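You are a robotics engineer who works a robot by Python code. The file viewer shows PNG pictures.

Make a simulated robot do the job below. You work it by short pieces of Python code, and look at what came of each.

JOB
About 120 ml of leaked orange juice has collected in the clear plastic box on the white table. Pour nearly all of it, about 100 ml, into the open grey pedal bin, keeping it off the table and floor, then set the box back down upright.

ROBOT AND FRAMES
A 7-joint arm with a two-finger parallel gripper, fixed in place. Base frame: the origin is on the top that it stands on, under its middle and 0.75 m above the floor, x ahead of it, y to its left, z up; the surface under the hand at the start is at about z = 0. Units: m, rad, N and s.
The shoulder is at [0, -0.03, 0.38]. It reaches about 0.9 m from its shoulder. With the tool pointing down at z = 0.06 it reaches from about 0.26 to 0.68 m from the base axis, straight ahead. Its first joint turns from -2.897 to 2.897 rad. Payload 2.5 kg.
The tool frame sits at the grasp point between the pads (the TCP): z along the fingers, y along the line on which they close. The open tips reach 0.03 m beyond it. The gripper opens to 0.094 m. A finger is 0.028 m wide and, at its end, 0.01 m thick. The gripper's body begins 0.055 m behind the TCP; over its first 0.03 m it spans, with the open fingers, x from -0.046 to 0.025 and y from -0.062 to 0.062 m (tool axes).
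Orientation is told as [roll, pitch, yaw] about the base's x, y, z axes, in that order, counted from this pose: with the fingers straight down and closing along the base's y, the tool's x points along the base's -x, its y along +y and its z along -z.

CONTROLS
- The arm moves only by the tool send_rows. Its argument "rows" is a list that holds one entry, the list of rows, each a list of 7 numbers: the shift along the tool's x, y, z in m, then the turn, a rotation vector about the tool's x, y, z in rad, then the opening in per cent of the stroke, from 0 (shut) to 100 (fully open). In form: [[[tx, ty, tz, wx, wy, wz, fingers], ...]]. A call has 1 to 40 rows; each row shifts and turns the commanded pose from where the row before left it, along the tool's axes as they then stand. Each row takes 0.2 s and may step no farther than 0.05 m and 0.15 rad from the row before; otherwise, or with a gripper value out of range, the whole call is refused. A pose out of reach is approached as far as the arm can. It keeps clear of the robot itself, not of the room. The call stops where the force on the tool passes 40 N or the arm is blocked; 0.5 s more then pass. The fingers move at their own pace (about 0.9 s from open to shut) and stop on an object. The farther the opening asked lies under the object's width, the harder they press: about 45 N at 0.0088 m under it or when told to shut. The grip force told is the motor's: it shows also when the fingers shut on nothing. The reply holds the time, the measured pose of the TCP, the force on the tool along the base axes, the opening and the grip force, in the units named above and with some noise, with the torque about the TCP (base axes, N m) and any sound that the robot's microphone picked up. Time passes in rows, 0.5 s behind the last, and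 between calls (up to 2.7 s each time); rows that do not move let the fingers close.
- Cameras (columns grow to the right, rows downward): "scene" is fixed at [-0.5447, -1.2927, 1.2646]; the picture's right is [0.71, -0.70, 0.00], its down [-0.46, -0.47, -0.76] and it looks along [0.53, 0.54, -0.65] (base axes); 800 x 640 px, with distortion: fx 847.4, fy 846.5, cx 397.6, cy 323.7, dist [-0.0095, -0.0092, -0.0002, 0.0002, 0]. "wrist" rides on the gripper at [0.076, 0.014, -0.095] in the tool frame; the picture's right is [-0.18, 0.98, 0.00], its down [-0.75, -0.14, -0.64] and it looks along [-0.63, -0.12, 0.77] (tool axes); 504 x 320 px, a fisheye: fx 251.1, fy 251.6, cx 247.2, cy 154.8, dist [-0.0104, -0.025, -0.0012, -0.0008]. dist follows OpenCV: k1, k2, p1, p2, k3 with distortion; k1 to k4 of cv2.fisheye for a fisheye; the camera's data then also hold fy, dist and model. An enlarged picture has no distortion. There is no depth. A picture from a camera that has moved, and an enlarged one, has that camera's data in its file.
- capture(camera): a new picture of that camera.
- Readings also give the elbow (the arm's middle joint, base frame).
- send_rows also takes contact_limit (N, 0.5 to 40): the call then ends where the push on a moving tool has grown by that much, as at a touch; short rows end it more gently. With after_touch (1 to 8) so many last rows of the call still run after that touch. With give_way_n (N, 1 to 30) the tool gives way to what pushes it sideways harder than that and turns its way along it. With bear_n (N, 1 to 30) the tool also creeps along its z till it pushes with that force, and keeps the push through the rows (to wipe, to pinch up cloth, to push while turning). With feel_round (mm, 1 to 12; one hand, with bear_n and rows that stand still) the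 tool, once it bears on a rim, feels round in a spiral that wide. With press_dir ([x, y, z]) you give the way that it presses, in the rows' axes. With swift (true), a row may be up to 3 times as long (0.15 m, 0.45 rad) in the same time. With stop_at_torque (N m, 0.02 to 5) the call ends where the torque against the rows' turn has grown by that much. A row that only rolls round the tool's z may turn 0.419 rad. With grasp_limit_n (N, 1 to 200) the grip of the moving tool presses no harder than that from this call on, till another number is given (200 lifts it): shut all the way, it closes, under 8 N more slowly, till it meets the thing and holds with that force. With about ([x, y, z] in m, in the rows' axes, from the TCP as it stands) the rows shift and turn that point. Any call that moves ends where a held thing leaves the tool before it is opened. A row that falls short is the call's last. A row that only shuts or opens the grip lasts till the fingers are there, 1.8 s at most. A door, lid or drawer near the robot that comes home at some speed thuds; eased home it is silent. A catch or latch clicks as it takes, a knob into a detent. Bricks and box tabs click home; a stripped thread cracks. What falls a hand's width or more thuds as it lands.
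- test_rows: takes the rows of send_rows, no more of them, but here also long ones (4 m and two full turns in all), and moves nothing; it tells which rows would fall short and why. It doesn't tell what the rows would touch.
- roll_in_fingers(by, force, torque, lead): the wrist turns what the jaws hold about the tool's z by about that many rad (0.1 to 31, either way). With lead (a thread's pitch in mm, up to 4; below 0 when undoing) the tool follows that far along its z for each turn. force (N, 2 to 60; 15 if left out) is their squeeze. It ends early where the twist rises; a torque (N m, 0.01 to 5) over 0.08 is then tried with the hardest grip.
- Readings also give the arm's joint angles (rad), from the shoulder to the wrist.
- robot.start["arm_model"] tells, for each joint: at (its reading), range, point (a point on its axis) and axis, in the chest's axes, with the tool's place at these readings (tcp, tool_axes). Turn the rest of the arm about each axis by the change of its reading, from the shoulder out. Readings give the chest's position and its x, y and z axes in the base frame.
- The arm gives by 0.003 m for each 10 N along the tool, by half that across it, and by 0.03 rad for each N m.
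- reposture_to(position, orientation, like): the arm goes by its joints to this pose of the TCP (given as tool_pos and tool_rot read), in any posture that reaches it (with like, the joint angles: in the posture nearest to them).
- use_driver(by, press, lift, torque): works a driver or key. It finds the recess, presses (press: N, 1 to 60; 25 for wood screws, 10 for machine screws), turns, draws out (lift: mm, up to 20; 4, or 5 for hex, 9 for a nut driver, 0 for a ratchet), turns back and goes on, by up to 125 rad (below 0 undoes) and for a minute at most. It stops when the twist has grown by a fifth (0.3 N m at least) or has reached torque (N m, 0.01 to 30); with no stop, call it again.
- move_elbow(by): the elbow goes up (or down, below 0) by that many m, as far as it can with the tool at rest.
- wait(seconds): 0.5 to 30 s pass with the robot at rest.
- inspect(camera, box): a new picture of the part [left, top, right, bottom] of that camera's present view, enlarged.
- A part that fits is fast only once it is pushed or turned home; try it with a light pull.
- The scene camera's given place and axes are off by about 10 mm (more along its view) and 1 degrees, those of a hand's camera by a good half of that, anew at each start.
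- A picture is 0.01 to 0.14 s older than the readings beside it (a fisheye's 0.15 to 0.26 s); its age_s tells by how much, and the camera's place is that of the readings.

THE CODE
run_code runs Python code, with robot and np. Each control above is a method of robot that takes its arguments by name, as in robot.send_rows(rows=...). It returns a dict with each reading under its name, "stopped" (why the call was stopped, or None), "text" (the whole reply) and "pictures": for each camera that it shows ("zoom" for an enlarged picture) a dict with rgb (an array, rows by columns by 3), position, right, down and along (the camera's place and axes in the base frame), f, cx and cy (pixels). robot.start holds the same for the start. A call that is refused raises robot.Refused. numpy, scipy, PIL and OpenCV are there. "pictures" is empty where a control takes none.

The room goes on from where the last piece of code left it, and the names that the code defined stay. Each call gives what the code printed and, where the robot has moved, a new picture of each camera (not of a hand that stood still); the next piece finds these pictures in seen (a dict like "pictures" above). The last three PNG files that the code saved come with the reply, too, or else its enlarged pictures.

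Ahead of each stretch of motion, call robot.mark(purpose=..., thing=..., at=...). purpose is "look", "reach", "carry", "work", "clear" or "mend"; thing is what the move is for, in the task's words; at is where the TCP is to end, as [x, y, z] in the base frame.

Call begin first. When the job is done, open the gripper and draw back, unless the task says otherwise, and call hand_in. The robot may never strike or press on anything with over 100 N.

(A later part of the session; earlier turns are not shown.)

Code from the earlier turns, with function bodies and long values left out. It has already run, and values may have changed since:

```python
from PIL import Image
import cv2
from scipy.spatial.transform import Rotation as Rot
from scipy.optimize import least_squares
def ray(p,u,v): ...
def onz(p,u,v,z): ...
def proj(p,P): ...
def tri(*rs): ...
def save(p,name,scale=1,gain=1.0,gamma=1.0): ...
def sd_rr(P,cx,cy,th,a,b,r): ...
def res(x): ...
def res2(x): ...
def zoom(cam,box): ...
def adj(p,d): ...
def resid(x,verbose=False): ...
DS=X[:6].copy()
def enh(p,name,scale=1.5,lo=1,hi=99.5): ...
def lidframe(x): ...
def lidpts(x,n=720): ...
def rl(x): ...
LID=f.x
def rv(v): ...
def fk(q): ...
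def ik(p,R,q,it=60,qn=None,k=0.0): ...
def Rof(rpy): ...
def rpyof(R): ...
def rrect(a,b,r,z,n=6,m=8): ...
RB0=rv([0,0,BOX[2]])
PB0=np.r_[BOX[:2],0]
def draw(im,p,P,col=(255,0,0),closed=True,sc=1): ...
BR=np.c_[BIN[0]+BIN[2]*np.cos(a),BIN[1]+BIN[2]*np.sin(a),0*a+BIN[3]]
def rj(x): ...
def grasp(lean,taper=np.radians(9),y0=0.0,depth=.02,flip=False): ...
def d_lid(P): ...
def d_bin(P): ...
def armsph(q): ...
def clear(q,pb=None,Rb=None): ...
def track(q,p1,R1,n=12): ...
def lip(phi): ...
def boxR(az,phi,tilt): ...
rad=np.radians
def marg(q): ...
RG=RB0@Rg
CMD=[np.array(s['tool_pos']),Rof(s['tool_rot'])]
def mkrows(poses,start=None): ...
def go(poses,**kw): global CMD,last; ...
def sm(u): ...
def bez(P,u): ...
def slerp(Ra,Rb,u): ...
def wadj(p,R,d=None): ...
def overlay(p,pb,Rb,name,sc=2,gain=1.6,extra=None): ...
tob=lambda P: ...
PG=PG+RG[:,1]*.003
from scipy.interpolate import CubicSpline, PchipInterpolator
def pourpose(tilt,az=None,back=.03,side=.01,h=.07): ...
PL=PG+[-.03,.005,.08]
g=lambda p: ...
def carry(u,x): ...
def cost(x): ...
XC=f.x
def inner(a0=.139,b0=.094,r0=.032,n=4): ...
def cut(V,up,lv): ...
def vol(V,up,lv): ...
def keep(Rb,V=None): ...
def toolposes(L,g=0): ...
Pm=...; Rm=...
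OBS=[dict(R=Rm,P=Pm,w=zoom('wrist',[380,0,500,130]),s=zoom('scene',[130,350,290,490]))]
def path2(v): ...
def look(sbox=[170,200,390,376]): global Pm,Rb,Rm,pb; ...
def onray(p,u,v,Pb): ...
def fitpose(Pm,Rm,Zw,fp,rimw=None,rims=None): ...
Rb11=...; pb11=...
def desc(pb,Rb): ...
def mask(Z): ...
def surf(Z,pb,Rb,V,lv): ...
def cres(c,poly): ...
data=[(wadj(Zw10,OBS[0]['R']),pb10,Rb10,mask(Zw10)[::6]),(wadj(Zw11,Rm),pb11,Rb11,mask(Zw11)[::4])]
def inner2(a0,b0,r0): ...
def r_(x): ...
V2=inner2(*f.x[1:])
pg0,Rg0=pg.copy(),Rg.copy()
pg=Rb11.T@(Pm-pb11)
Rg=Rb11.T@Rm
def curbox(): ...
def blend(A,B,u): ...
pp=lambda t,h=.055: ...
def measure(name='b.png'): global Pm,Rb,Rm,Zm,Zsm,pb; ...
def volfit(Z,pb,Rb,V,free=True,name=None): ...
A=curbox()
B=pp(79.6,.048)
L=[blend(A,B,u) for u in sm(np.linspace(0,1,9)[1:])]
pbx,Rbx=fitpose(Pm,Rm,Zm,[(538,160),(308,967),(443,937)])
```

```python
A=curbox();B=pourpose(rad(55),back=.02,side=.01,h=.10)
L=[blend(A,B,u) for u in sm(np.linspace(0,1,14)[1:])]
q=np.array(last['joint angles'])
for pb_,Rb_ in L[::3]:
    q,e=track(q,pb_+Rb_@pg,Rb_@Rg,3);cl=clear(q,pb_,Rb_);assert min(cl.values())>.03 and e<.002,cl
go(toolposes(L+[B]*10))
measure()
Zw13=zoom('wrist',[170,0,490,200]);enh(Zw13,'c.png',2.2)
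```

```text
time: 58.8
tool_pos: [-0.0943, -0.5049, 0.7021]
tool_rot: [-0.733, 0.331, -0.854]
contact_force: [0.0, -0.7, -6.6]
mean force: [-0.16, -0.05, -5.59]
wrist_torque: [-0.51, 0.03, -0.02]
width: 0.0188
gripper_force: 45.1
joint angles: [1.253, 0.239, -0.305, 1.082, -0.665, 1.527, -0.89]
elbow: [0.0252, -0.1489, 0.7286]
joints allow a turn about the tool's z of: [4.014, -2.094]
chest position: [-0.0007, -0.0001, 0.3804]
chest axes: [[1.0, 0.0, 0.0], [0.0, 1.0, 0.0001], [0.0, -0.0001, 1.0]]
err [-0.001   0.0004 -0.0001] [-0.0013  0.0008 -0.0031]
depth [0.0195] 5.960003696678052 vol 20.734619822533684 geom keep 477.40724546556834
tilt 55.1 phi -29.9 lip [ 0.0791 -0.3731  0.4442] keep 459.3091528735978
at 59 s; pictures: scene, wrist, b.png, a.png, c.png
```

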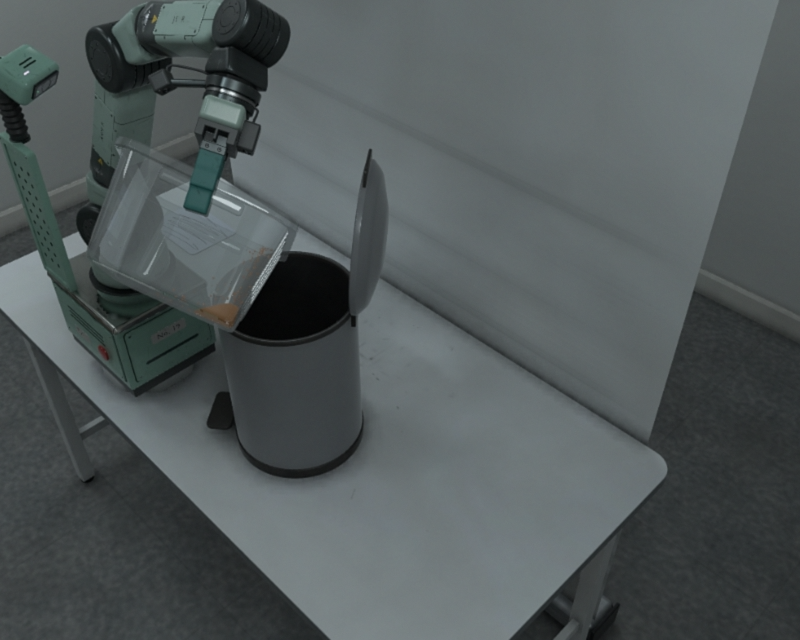

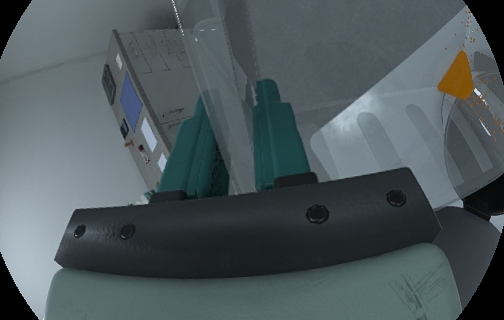

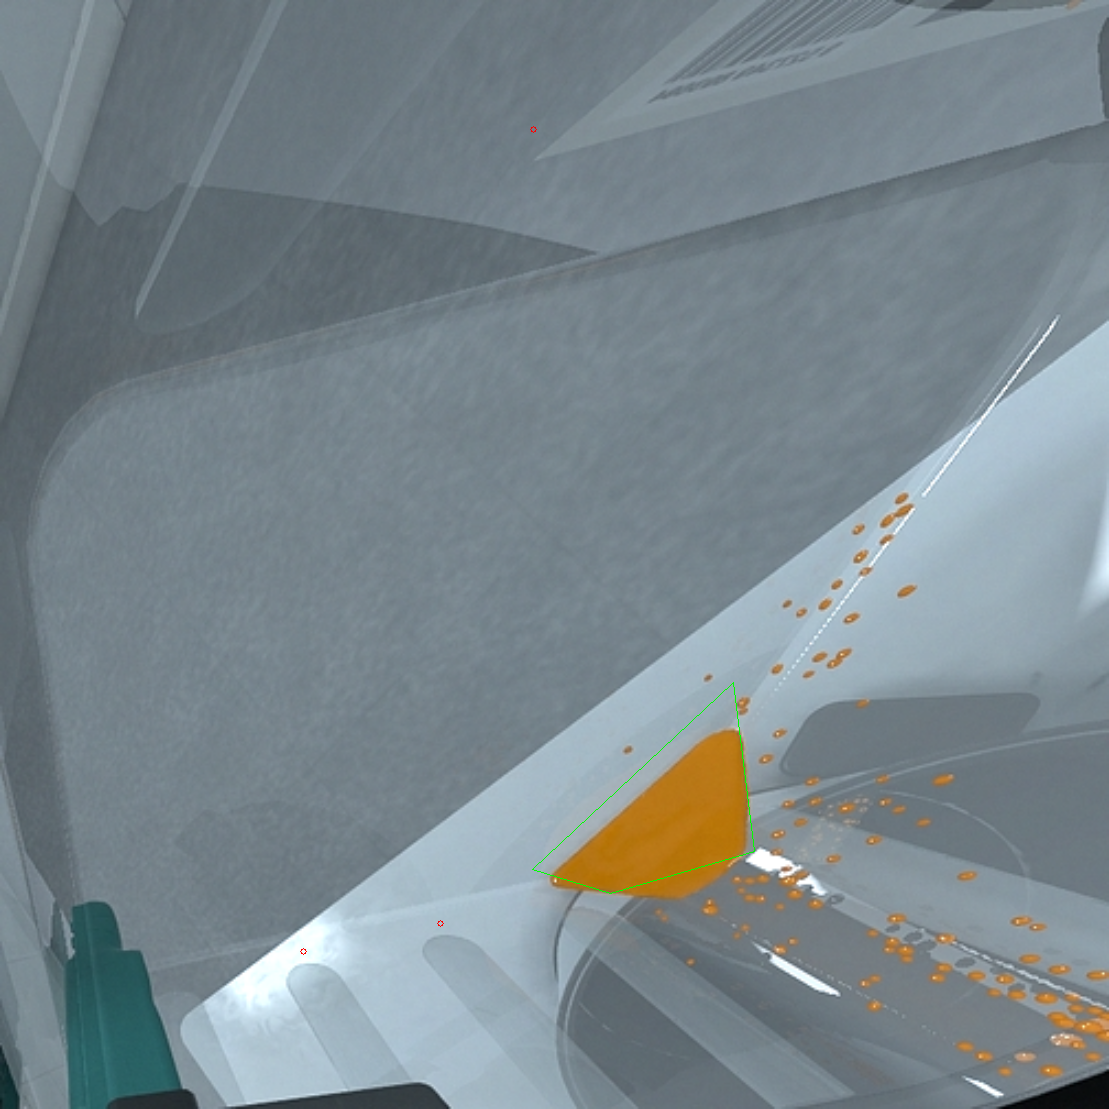

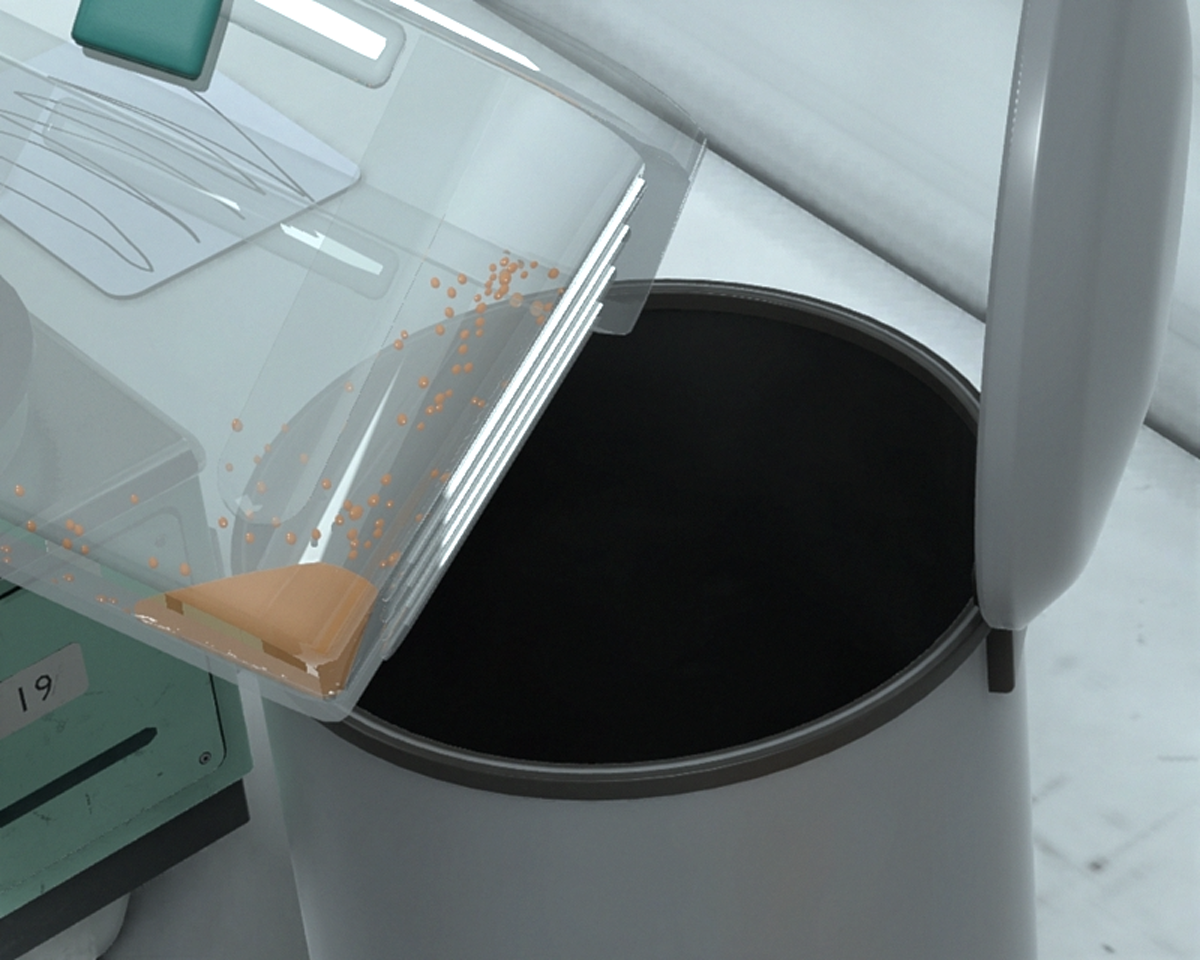

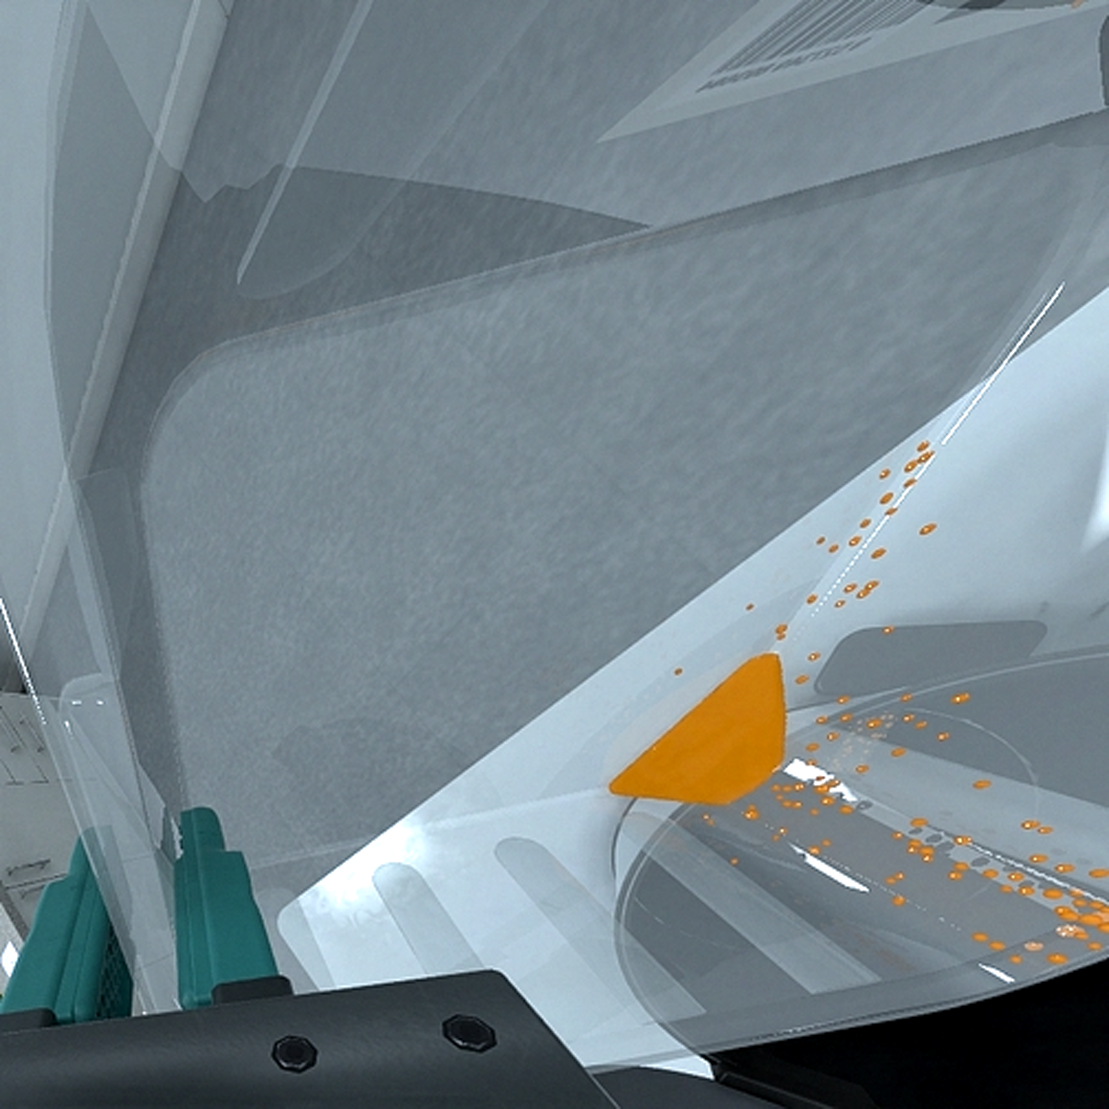

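```python
Zw13=zoom('wrist',[170,0,490,200])
pbx,Rbx=fitpose(Pm,Rm,Zw13,[(597,141),(391,863),(511,837)]);desc(pbx,Rbx)
for nm,V in[('round',inner()),('ch27',V2),('ch22',inner2(.141,.094,.022))]:
    print(nm,volfit(data[1][0],pb11,Rb11,V),volfit(wadj(Zw13,Rm),pbx,Rbx,V,name='b.png' if nm=='ch27' else None))
pgx=Rbx.T@(Pm-pbx);Rgx=Rbx.T@Rm
print(pgx,pg0,np.degrees(Rot.from_matrix(Rg0@Rgx.T).as_rotvec()))
```

```text
dx [0.0003 0.0005 0.0014] drot deg [-1.2049 -0.4344 -0.7156] [-0.   0.1 -0.9 -0.9  0.8  0.4  0.2  0.2  0.7 -0.4 -0.1 -0.2]
tilt 54.1 phi -28.6 lip [ 0.0847 -0.3742  0.447 ] keep 510.13080239015176
round (104.6, array([34.8,  4.7, -3.5]), np.float64(2.35)) (17.9, array([18.3,  6.7, -3.4]), np.float64(1.16))
ch27 (100.3, array([34.5,  0.5,  0. ]), np.float64(2.08)) (16.5, array([18.1,  2.3,  0.4]), np.float64(2.09))
ch22 (106.7, array([36. ,  3.1, -3. ]), np.float64(2.39)) (18.5, array([19.2,  5.4, -3.2]), np.float64(1.6))
[-0.1674 -0.0032  0.1334] [-0.1686  0.      0.133 ] [-2.0988 -3.3771 -2.692 ]
at 59 s; pictures: b.png
```

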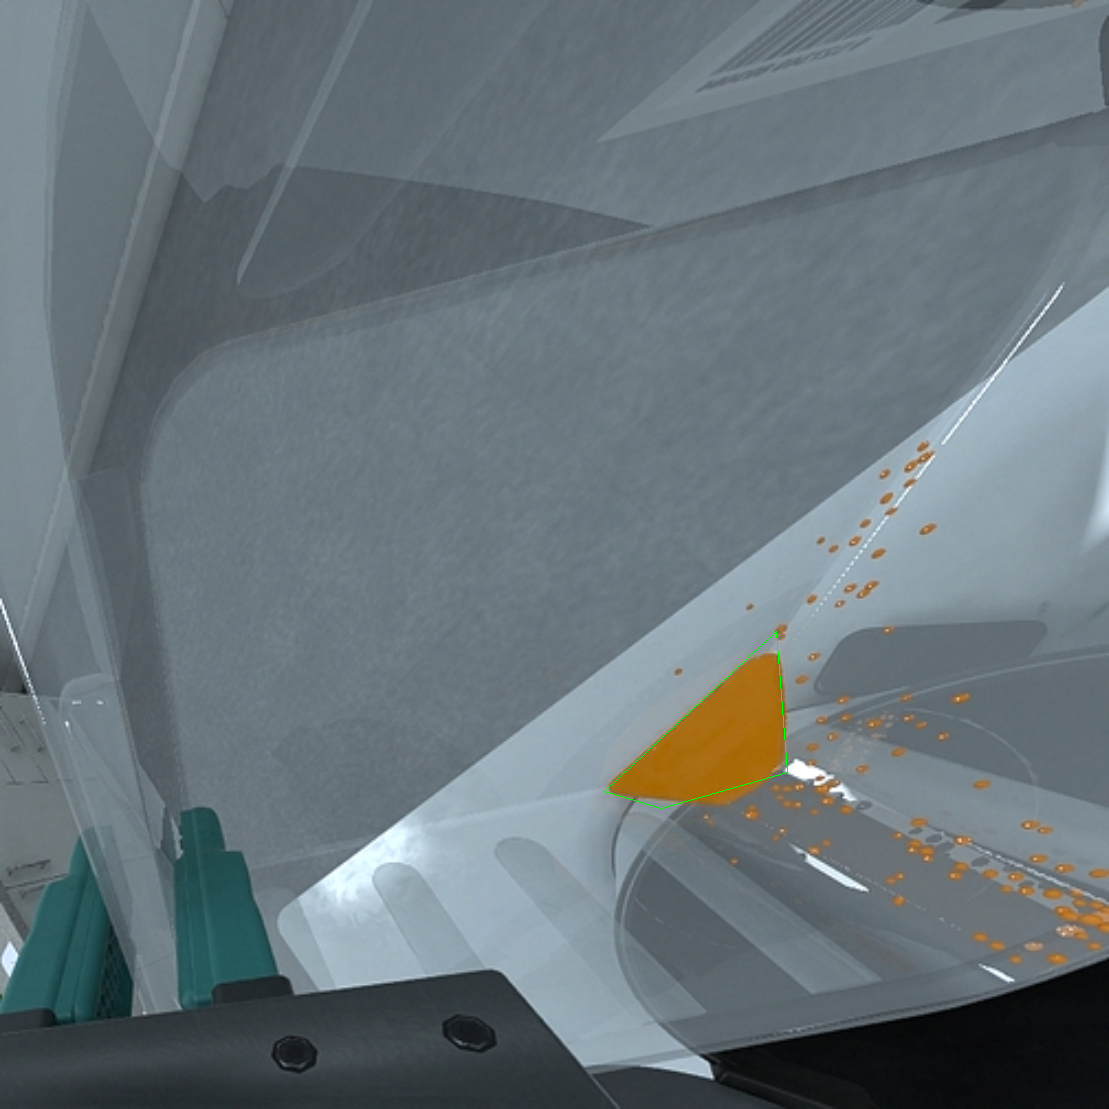

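```python
area796=cv2.contourArea(mask(OBS[-2]['w']).astype(np.float32));area775=cv2.contourArea(mask(OBS[-3]['w']).astype(np.float32))
A=curbox();B=pp(81.0,.048)
prof=PchipInterpolator([0,1,9,14,24],[0,.03,.70,.88,1])
L=[blend(A,B,float(prof(i))) for i in range(1,25)]
q=np.array(last['joint angles'])
for pb_,Rb_ in L[::3]+[B]:
    q,e=track(q,pb_+Rb_@pg,Rb_@Rg,3);cl=clear(q,pb_,Rb_);assert min(cl.values())>.03 and e<.002,cl
print(cl)
robot.mark(purpose='work',thing='orange juice from the box into the pedal bin',at=toolposes([B])[0][0].tolist())
go(toolposes(L+[B]*12))
measure()
pbx2,Rbx2=fitpose(Pm,Rm,Zm,[(539,161),(308,967),(443,937)])
print(area775,area796,cv2.contourArea(mask(Zm).astype(np.float32)))
for nm,V in[('round',inner()),('ch27',V2)]:
    print(nm,volfit(wadj(Zm,Rm),pbx2,Rbx2,V,name='b.png' if nm=='ch27' else None))
```

```text
{'arm-lid': 0.076, 'arm-bin': 0.154, 'box-lid': 0.039, 'box-bin': 0.047, 'box-arm': 0.088, 'low': 0.378}
time: 66.1
tool_pos: [0.0413, -0.4659, 0.7112]
tool_rot: [-1.192, 0.499, -1.045]
contact_force: [-0.7, 0.8, -6.1]
mean force: [0.0, 0.0, -5.54]
wrist_torque: [-0.43, -0.32, 0.0]
width: 0.0188
gripper_force: 45.3
joint angles: [0.841, 0.209, -0.234, 1.332, -1.194, 1.735, -0.51]
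elbow: [0.0679, -0.1209, 0.7301]
joints allow a turn about the tool's z of: [3.491, -2.443]
chest position: [-0.0007, -0.0001, 0.3804]
chest axes: [[1.0, 0.0, 0.0], [0.0, 1.0, 0.0001], [0.0, -0.0001, 1.0]]
err [-0.0014  0.0009 -0.0013] [ 0.0038 -0.0007 -0.0062]
depth [0.0059] 13.356251245484302 vol 7.925765053359976 geom keep 0.0
tilt 80.9 phi -30.2 lip [ 0.0866 -0.367   0.3917] keep 0.0
dx [-0.0005  0.001   0.0022] drot deg [-1.6202 -0.1737 -0.6413] [ 0.   0.2 -0.6 -1.2  0.7  0.5 -0.3  0.5  1.1 -0.5 -0.1 -0.2]
11931.0 9769.0 5347.5
round (4.8, array([ 3.6,  9. , -2.3]), np.float64(6.06))
ch27 (6.1, array([ 4.2, -0.3,  7.1]), np.float64(4.91))
at 67 s; pictures: scene, wrist, a.png, b.png
```

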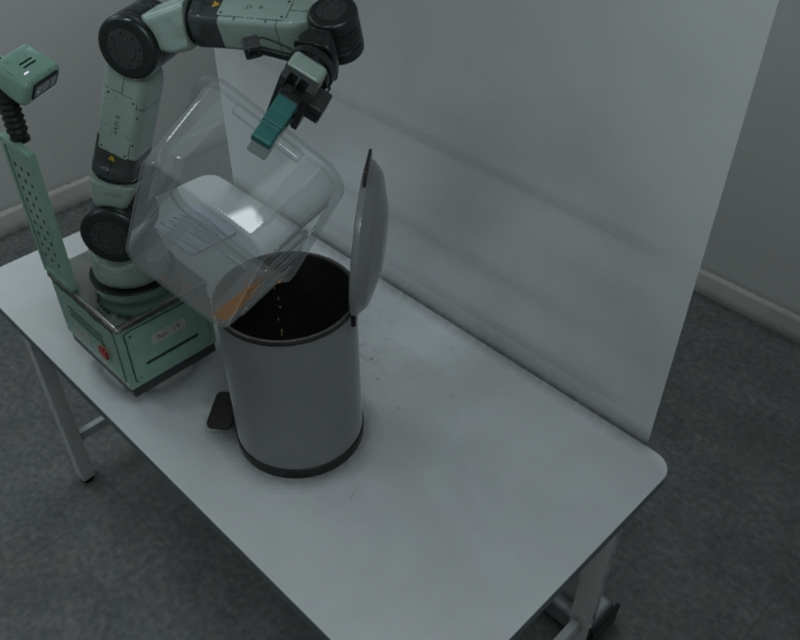

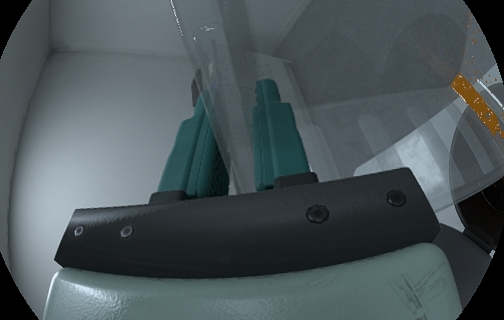

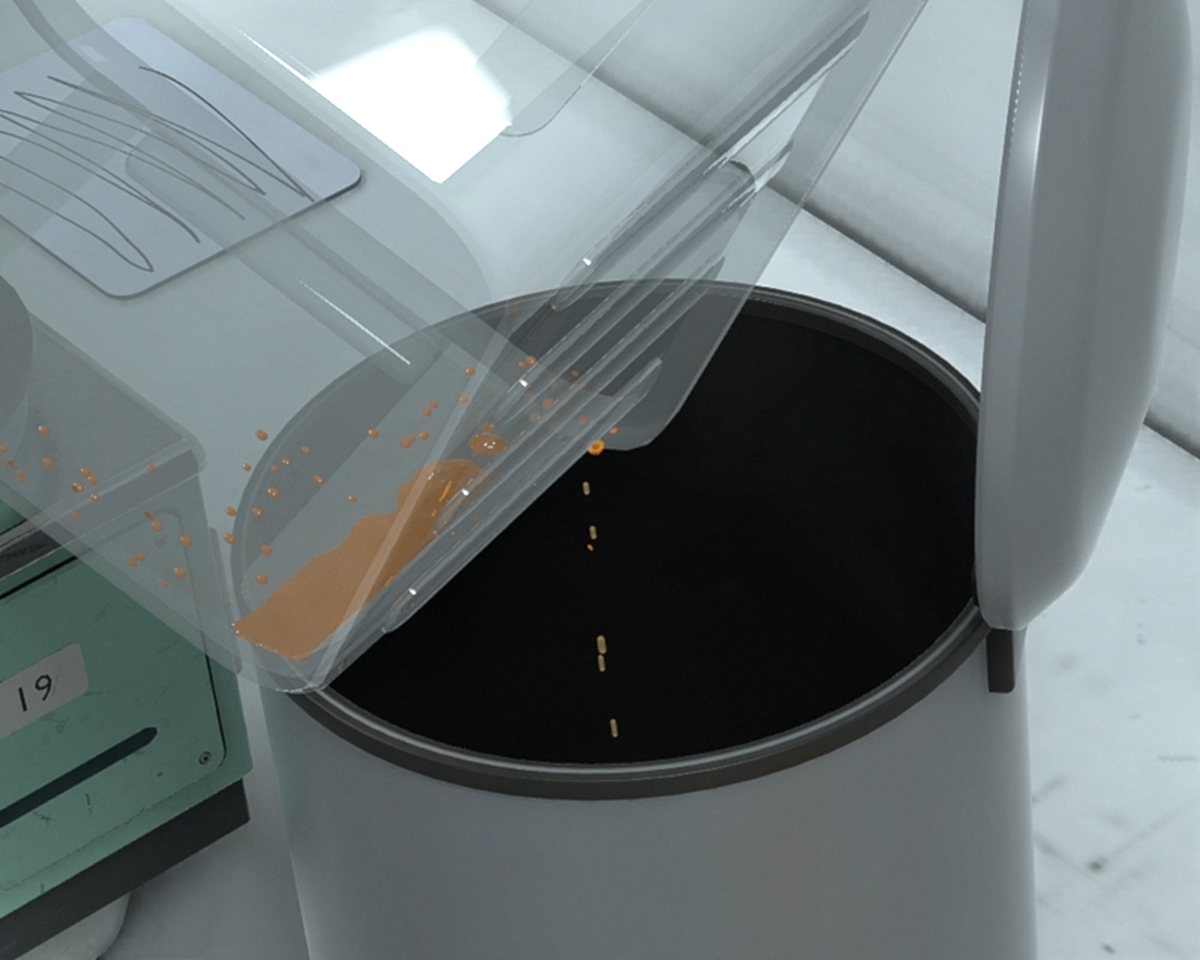

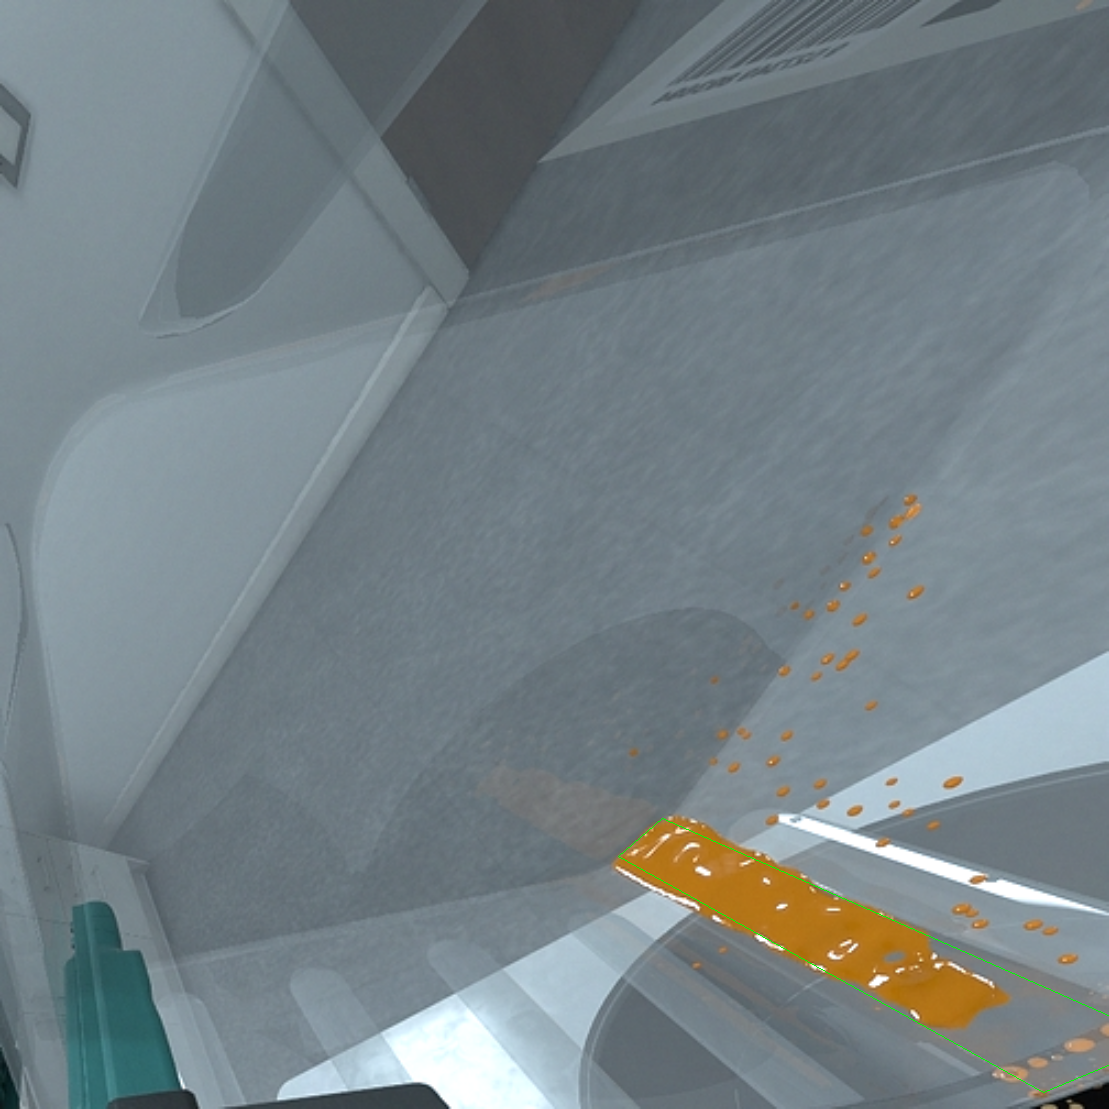

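```python
A=curbox();B=pourpose(rad(55),back=.02,side=.01,h=.10)
L=[blend(A,B,u) for u in sm(np.linspace(0,1,13)[1:])]
back1=toolposes(L+[B]*3)
pg,Rg=pg0.copy(),Rg0.copy()
PA=PG+[-.004,.002,.035]
# dense path: present pose -> reverse of the carry -> just over the place
def dense(a,b,n): return [(a[0]+(b[0]-a[0])*u,slerp(a[1],b[1],u),0) for u in np.linspace(0,1,n+1)[1:]]
mid=toolposes([carry(u,XC) for u in np.linspace(1,0,101)])
D=[back1[-1]]+dense(back1[-1],mid[0],6)+mid[1:]+[(bez([PL,PL+[.02,-.003,-.015],PA],u),RG,0) for u in np.linspace(0,1,11)[1:]]
sl=np.r_[0,np.cumsum([np.hypot(np.linalg.norm(b[0]-a[0]),.25*Rot.from_matrix(b[1]@a[1].T).magnitude()) for a,b in zip(D[:-1],D[1:])])]
N=40;vel=np.minimum(1,np.minimum(np.arange(N)+.5,N-np.arange(N)-.5)/8);ss=np.cumsum(vel)/vel.sum()*sl[-1]
back2=[]
for x in ss:
    i=min(np.searchsorted(sl,x,side='right')-1,len(D)-2);u=(x-sl[i])/(sl[i+1]-sl[i])
    back2.append((D[i][0]+(D[i+1][0]-D[i][0])*u,slerp(D[i][1],D[i+1][1],u),0))
q=np.array(last['joint angles']);cl=[]
for p,R,g_ in back1+back2:
    q,e=ik(p,R,q);assert e<.002
    for a,b in[(pg0,Rg0),(pgx,Rgx)]:
        Rb_=R@b.T;cl.append(clear(q,p-Rb_@a,Rb_))
mc={k:min(c[k] for c in cl) for k in cl[0]};print(mc,q)
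rows=np.array(mkrows(back2,start=back1[-1][:2]));print(np.linalg.norm(rows[:,:3],axis=1).max(),np.linalg.norm(rows[:,3:6],axis=1).max())
go(back1)
Zw14=zoom('wrist',[170,0,490,200]);Rm14=Rof(last['tool_rot']);Pm14=np.array(last['tool_pos'])
Rb_=Rm14@Rgx.T;print(volfit(wadj(Zw14,Rm14),Pm14-Rb_@pgx,Rb_,inner(),name='a.png'))
if min(mc.values())>.025:
    robot.mark(purpose='carry',thing='clear plastic box',at=PG.tolist())
    go(back2)
    Zw15=zoom('wrist',[170,0,490,200]);enh(Zw15,'b.png',2.2)
    Rm=Rof(last['tool_rot']);Pm=np.array(last['tool_pos']);Rb=Rm@Rg.T;pb=Pm-Rb@pg
    Zs15=zoom('scene',[280,376,610,640]);overlay(adj(Zs15,DS),pb,Rb,'c.png',1.6)
```

```text
{'arm-lid': 0.058, 'arm-bin': 0.077, 'box-lid': 0.037, 'box-bin': 0.04, 'box-arm': 0.083, 'low': 0.034} [ 1.5068  1.1219 -0.3171  1.0451  0.4816  0.8171  0.176 ]
0.03463315268215934 0.10439989026210142
time: 72.6
tool_pos: [-0.0948, -0.5047, 0.7029]
tool_rot: [-0.73, 0.33, -0.852]
contact_force: [-0.1, 0.5, -5.3]
mean force: [0.12, -0.12, -5.88]
wrist_torque: [-0.48, 0.09, 0.03]
width: 0.0188
gripper_force: 44.8
joint angles: [1.227, 0.239, -0.346, 1.082, -0.651, 1.522, -0.899]
elbow: [0.029, -0.1479, 0.7256]
joints allow a turn about the tool's z of: [4.014, -2.094]
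chest position: [-0.0007, -0.0001, 0.3804]
chest axes: [[1.0, 0.0, 0.0], [0.0, 1.0, 0.0001], [0.0, -0.0001, 1.0]]
err [-0.0015  0.0006  0.0007] [-0.0002 -0.002  -0.0021]
(4.8, array([11.1,  6.8, -5.8]), np.float64(1.33))
time: 81.8
tool_pos: [-0.0442, -0.7088, 0.1677]
tool_rot: [0.156, -0.166, -2.106]
contact_force: [0.1, -0.6, -5.9]
wrist_torque: [0.5, 0.82, -0.01]
width: 0.0196
gripper_force: 45.1
joint angles: [1.513, 1.121, -0.309, 1.044, 0.469, 0.822, 0.18]
elbow: [0.0082, -0.3722, 0.5072]
joints allow a turn about the tool's z of: [3.142, -3.84]
chest position: [-0.0007, -0.0001, 0.3804]
chest axes: [[1.0, 0.0, 0.0], [0.0, 1.0, 0.0001], [0.0, -0.0001, 1.0]]
err [-0.0015  0.0008 -0.0003] [ 0.0072 -0.0003  0.001 ]
at 83 s; pictures: scene, wrist, a.png, b.png, c.png
```

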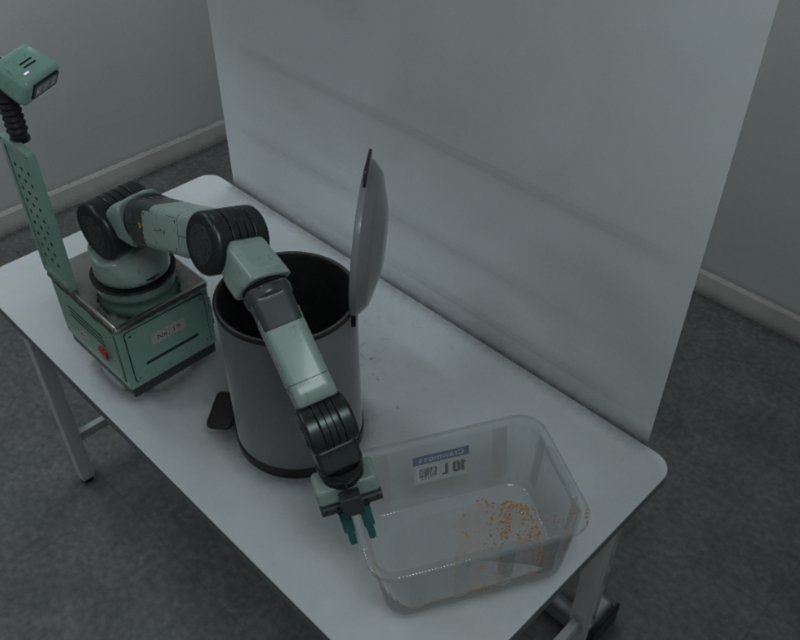

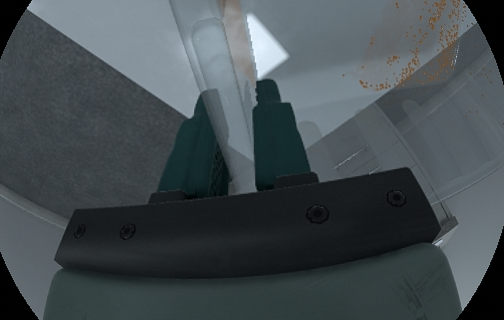

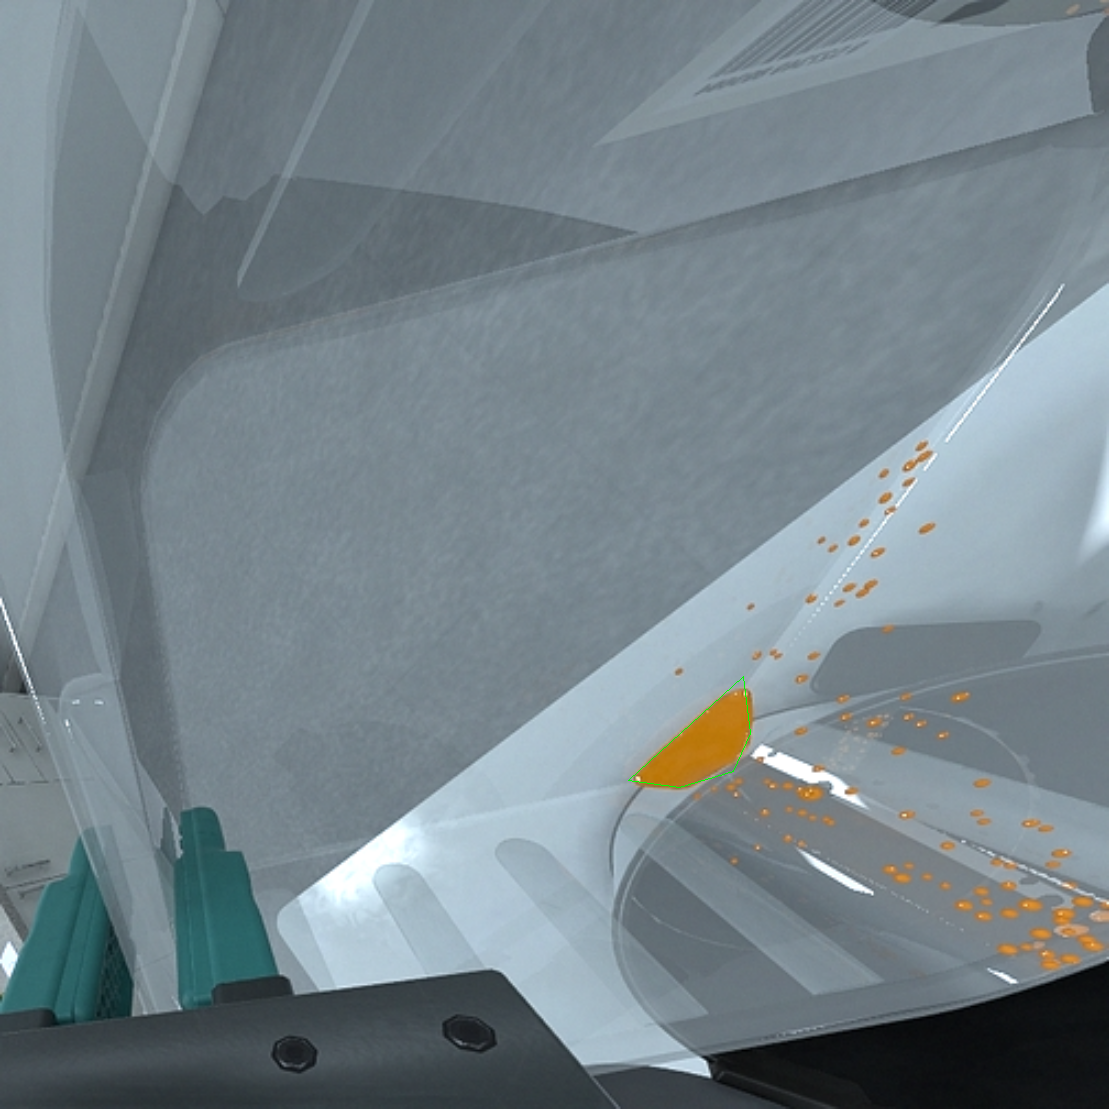

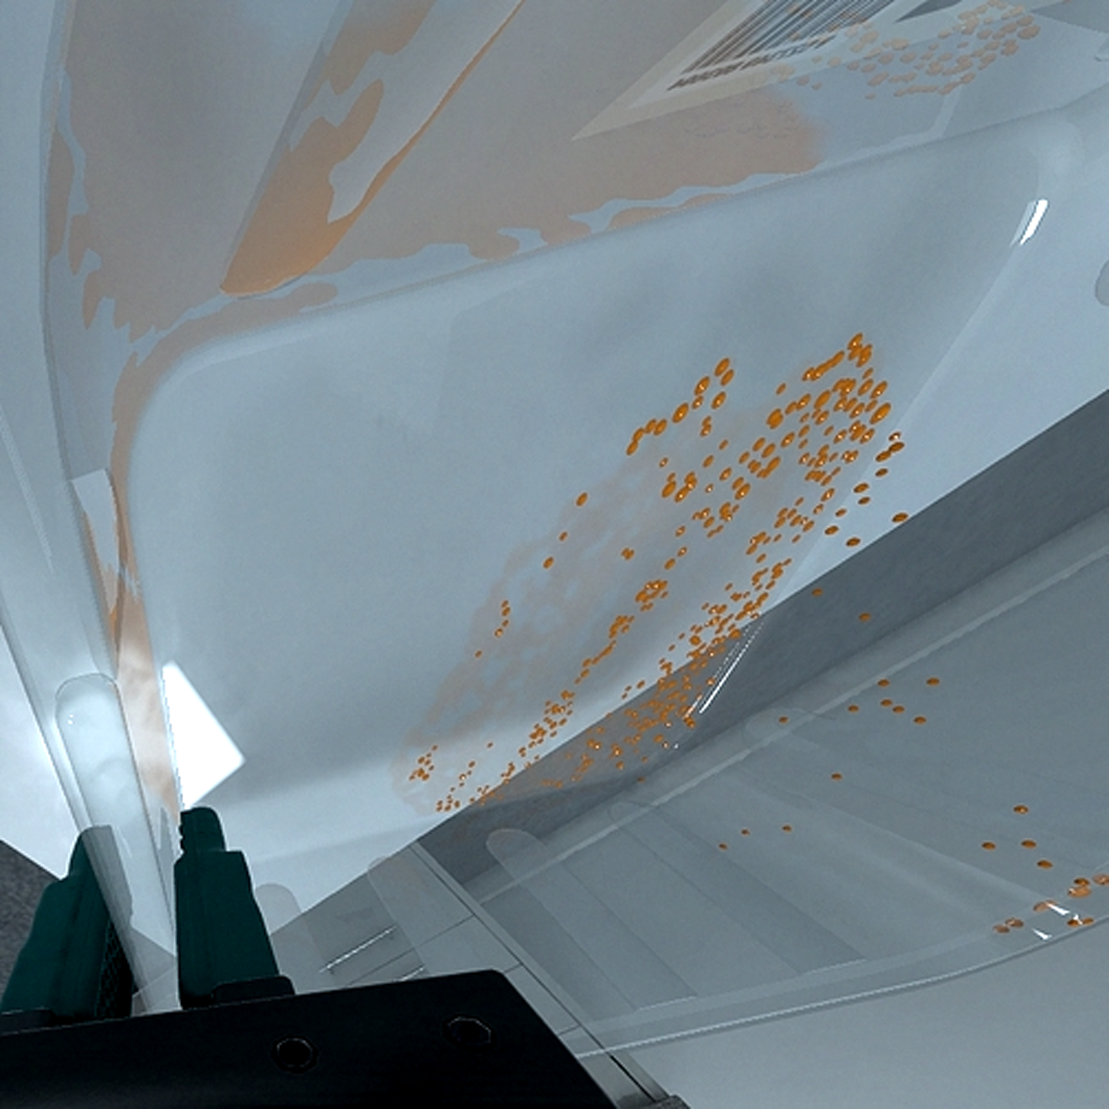

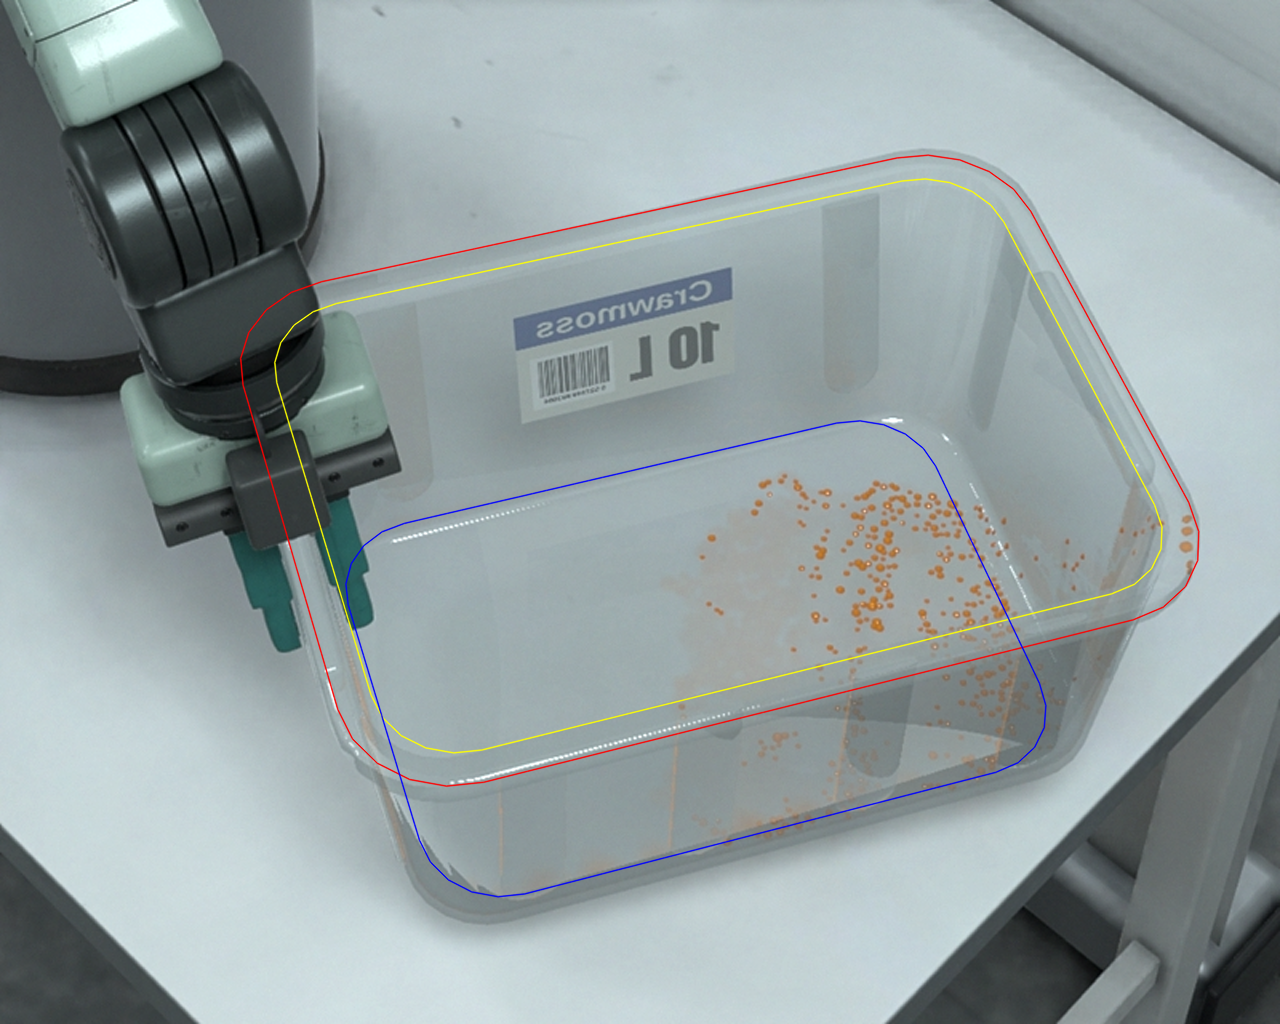

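```python
pby,Rby=fitpose(Pm,Rm,Zw15,[(573,140),(384,858),(503,829)]);desc(pby,Rby);print(pby)
pgy=Rby.T@(Pm-pby);Rgy=Rby.T@Rm
# level out half of the measured roll (the fit has about that much bias)
w=np.cross(Rby[:,2],[0,0,1]);print(np.degrees(w))
RF=rv(w*.6)@CMD[1];PF=CMD[0]+[0,0,-.039]
p0,Ra=CMD
poses=[(p0+(PF-p0)*u,slerp(Ra,RF,min(1,u*1.5)),0) for u in [.1,.22,.34,.46,.58,.68,.76,.82,.87,.91,.94,.97,1]]
go(poses,contact_limit=4)
print(robot.wait(seconds=.5)['text'])
```

```text
dx [-0.0023  0.0021  0.0022] drot deg [-1.6577 -1.2449 -1.6485] [ 0.1  0.3 -0.2 -0.8  0.4 -0.3 -1.1  1.1  1.1 -0.5 -0.4 -0.5]
tilt 1.7 phi 130.1 lip [ 0.0237 -0.6263  0.1871] keep 8589.007683940283
[ 0.1004 -0.7958  0.04  ]
[ 1.6442  0.2691 -0.    ]
time: 87.2
tool_pos: [-0.0446, -0.7067, 0.1326]
tool_rot: [0.146, -0.156, -2.106]
contact_force: [0.3, -0.7, -5.4]
wrist_torque: [0.53, 0.7, -0.03]
width: 0.0196
gripper_force: 44.7
joint angles: [1.518, 1.183, -0.302, 1.021, 0.476, 0.794, 0.178]
elbow: [0.0058, -0.3812, 0.4857]
joints allow a turn about the tool's z of: [2.967, -3.84]
chest position: [-0.0007, -0.0001, 0.3804]
chest axes: [[1.0, 0.0, 0.0], [0.0, 1.0, 0.0001], [0.0, -0.0001, 1.0]]
stopped in row 12: the force on the tool changed by as much as was asked; the commanded pose now lies on the row's line, as far along as the tool got
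err [-0.0019  0.0029  0.0036] [ 0.0036  0.0002 -0.0006]
time: 87.7
tool_pos: [-0.044, -0.7083, 0.1331]
tool_rot: [0.147, -0.16, -2.105]
contact_force: [0.6, 0.1, -5.4]
mean force: [-0.26, -0.26, -4.68]
wrist_torque: [0.45, 0.84, -0.03]
width: 0.0196
gripper_force: 45.0
joint angles: [1.517, 1.185, -0.304, 1.019, 0.475, 0.794, 0.18]
elbow: [0.0089, -0.3825, 0.4822]
chest position: [-0.0007, -0.0001, 0.3804]
chest axes: [[1.0, 0.0, 0.0], [0.0, 1.0, 0.0001], [0.0, -0.0001, 1.0]]
at 88 s; pictures: scene, wrist
```

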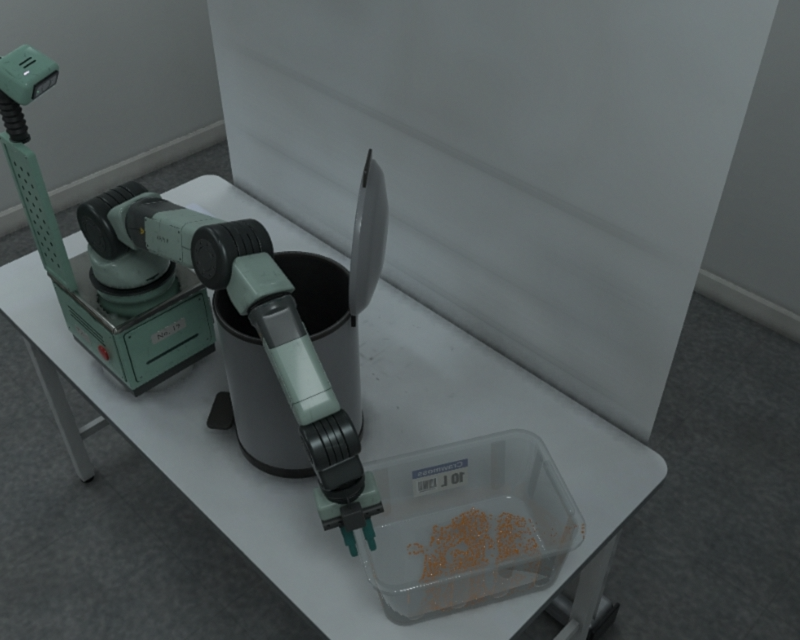

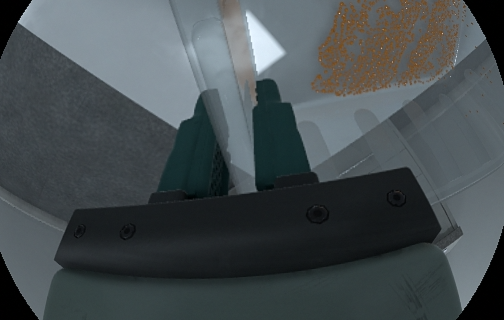

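```python
CMD=[np.array([-0.0435,-0.7087,0.1331]),RF]
p1=CMD[0]+[0,0,-.0015]
go([(p1,RF,0),(p1,RF,0)])
PU=p1-RF[:,2]*.12+[-.06,.03,.09]
robot.mark(purpose='clear',thing='clear plastic box',at=PU.tolist())
poses=[(p1,RF,25),(p1,RF,60)]+[(bez([p1,p1-RF[:,2]*.12,PU],u),RF,60+40*u) for u in sm(np.linspace(0,1,13)[1:])]
q=np.array(last['joint angles']);cl=[]
for p,R,g_ in poses:q,e=ik(p,R,q);cl.append(clear(q))
print({k:min(c[k] for c in cl) for k in cl[0]})
go(poses)
Ze=zoom('scene',[320,400,620,640]);overlay(adj(Ze,DS),PB0,RB0,'a.png',1.5)
Ze2=zoom('scene',[0,140,480,640]);overlay(adj(Ze2,DS),PB0,RB0,'b.png',1.6,1.8,extra=[BR,lidpts(LID)])
Ze3=zoom('scene',[160,320,400,520]);save(Ze3,'c.png',1.5,1.7)
```

```text
time: 90.1
tool_pos: [-0.045, -0.7092, 0.1325]
tool_rot: [0.15, -0.154, -2.104]
contact_force: [-1.1, 0.1, -3.0]
wrist_torque: [0.69, 0.65, 0.04]
width: 0.0196
gripper_force: 44.6
joint angles: [1.522, 1.19, -0.3, 1.007, 0.476, 0.805, 0.18]
elbow: [0.0068, -0.3813, 0.4849]
joints allow a turn about the tool's z of: [2.967, -3.84]
chest position: [-0.0007, -0.0001, 0.3804]
chest axes: [[1.0, 0.0, 0.0], [0.0, 1.0, 0.0001], [0.0, -0.0001, 1.0]]
err [-0.0015 -0.0005  0.0009] [ 0.0033 -0.0042  0.002 ]
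{'arm-lid': 0.061, 'arm-bin': 0.057}
time: 94.6
tool_pos: [-0.109, -0.6543, 0.3383]
tool_rot: [0.142, -0.162, -2.107]
contact_force: [0.3, 0.3, 0.7]
wrist_torque: [0.0, 0.01, 0.02]
width: 0.094
gripper_force: 0.1
joint angles: [1.573, 0.778, -0.368, 1.189, 0.401, 1.042, 0.105]
elbow: [-0.0133, -0.3108, 0.6177]
joints allow a turn about the tool's z of: [3.142, -3.84]
chest position: [-0.0007, -0.0001, 0.3804]
chest axes: [[1.0, 0.0, 0.0], [0.0, 1.0, 0.0], [0.0, 0.0, 1.0]]
err [ 0.0002 -0.0008 -0.0005] [ 0.0005  0.0067 -0.0023]
at 95 s; pictures: scene, wrist, a.png, b.png, c.png
```

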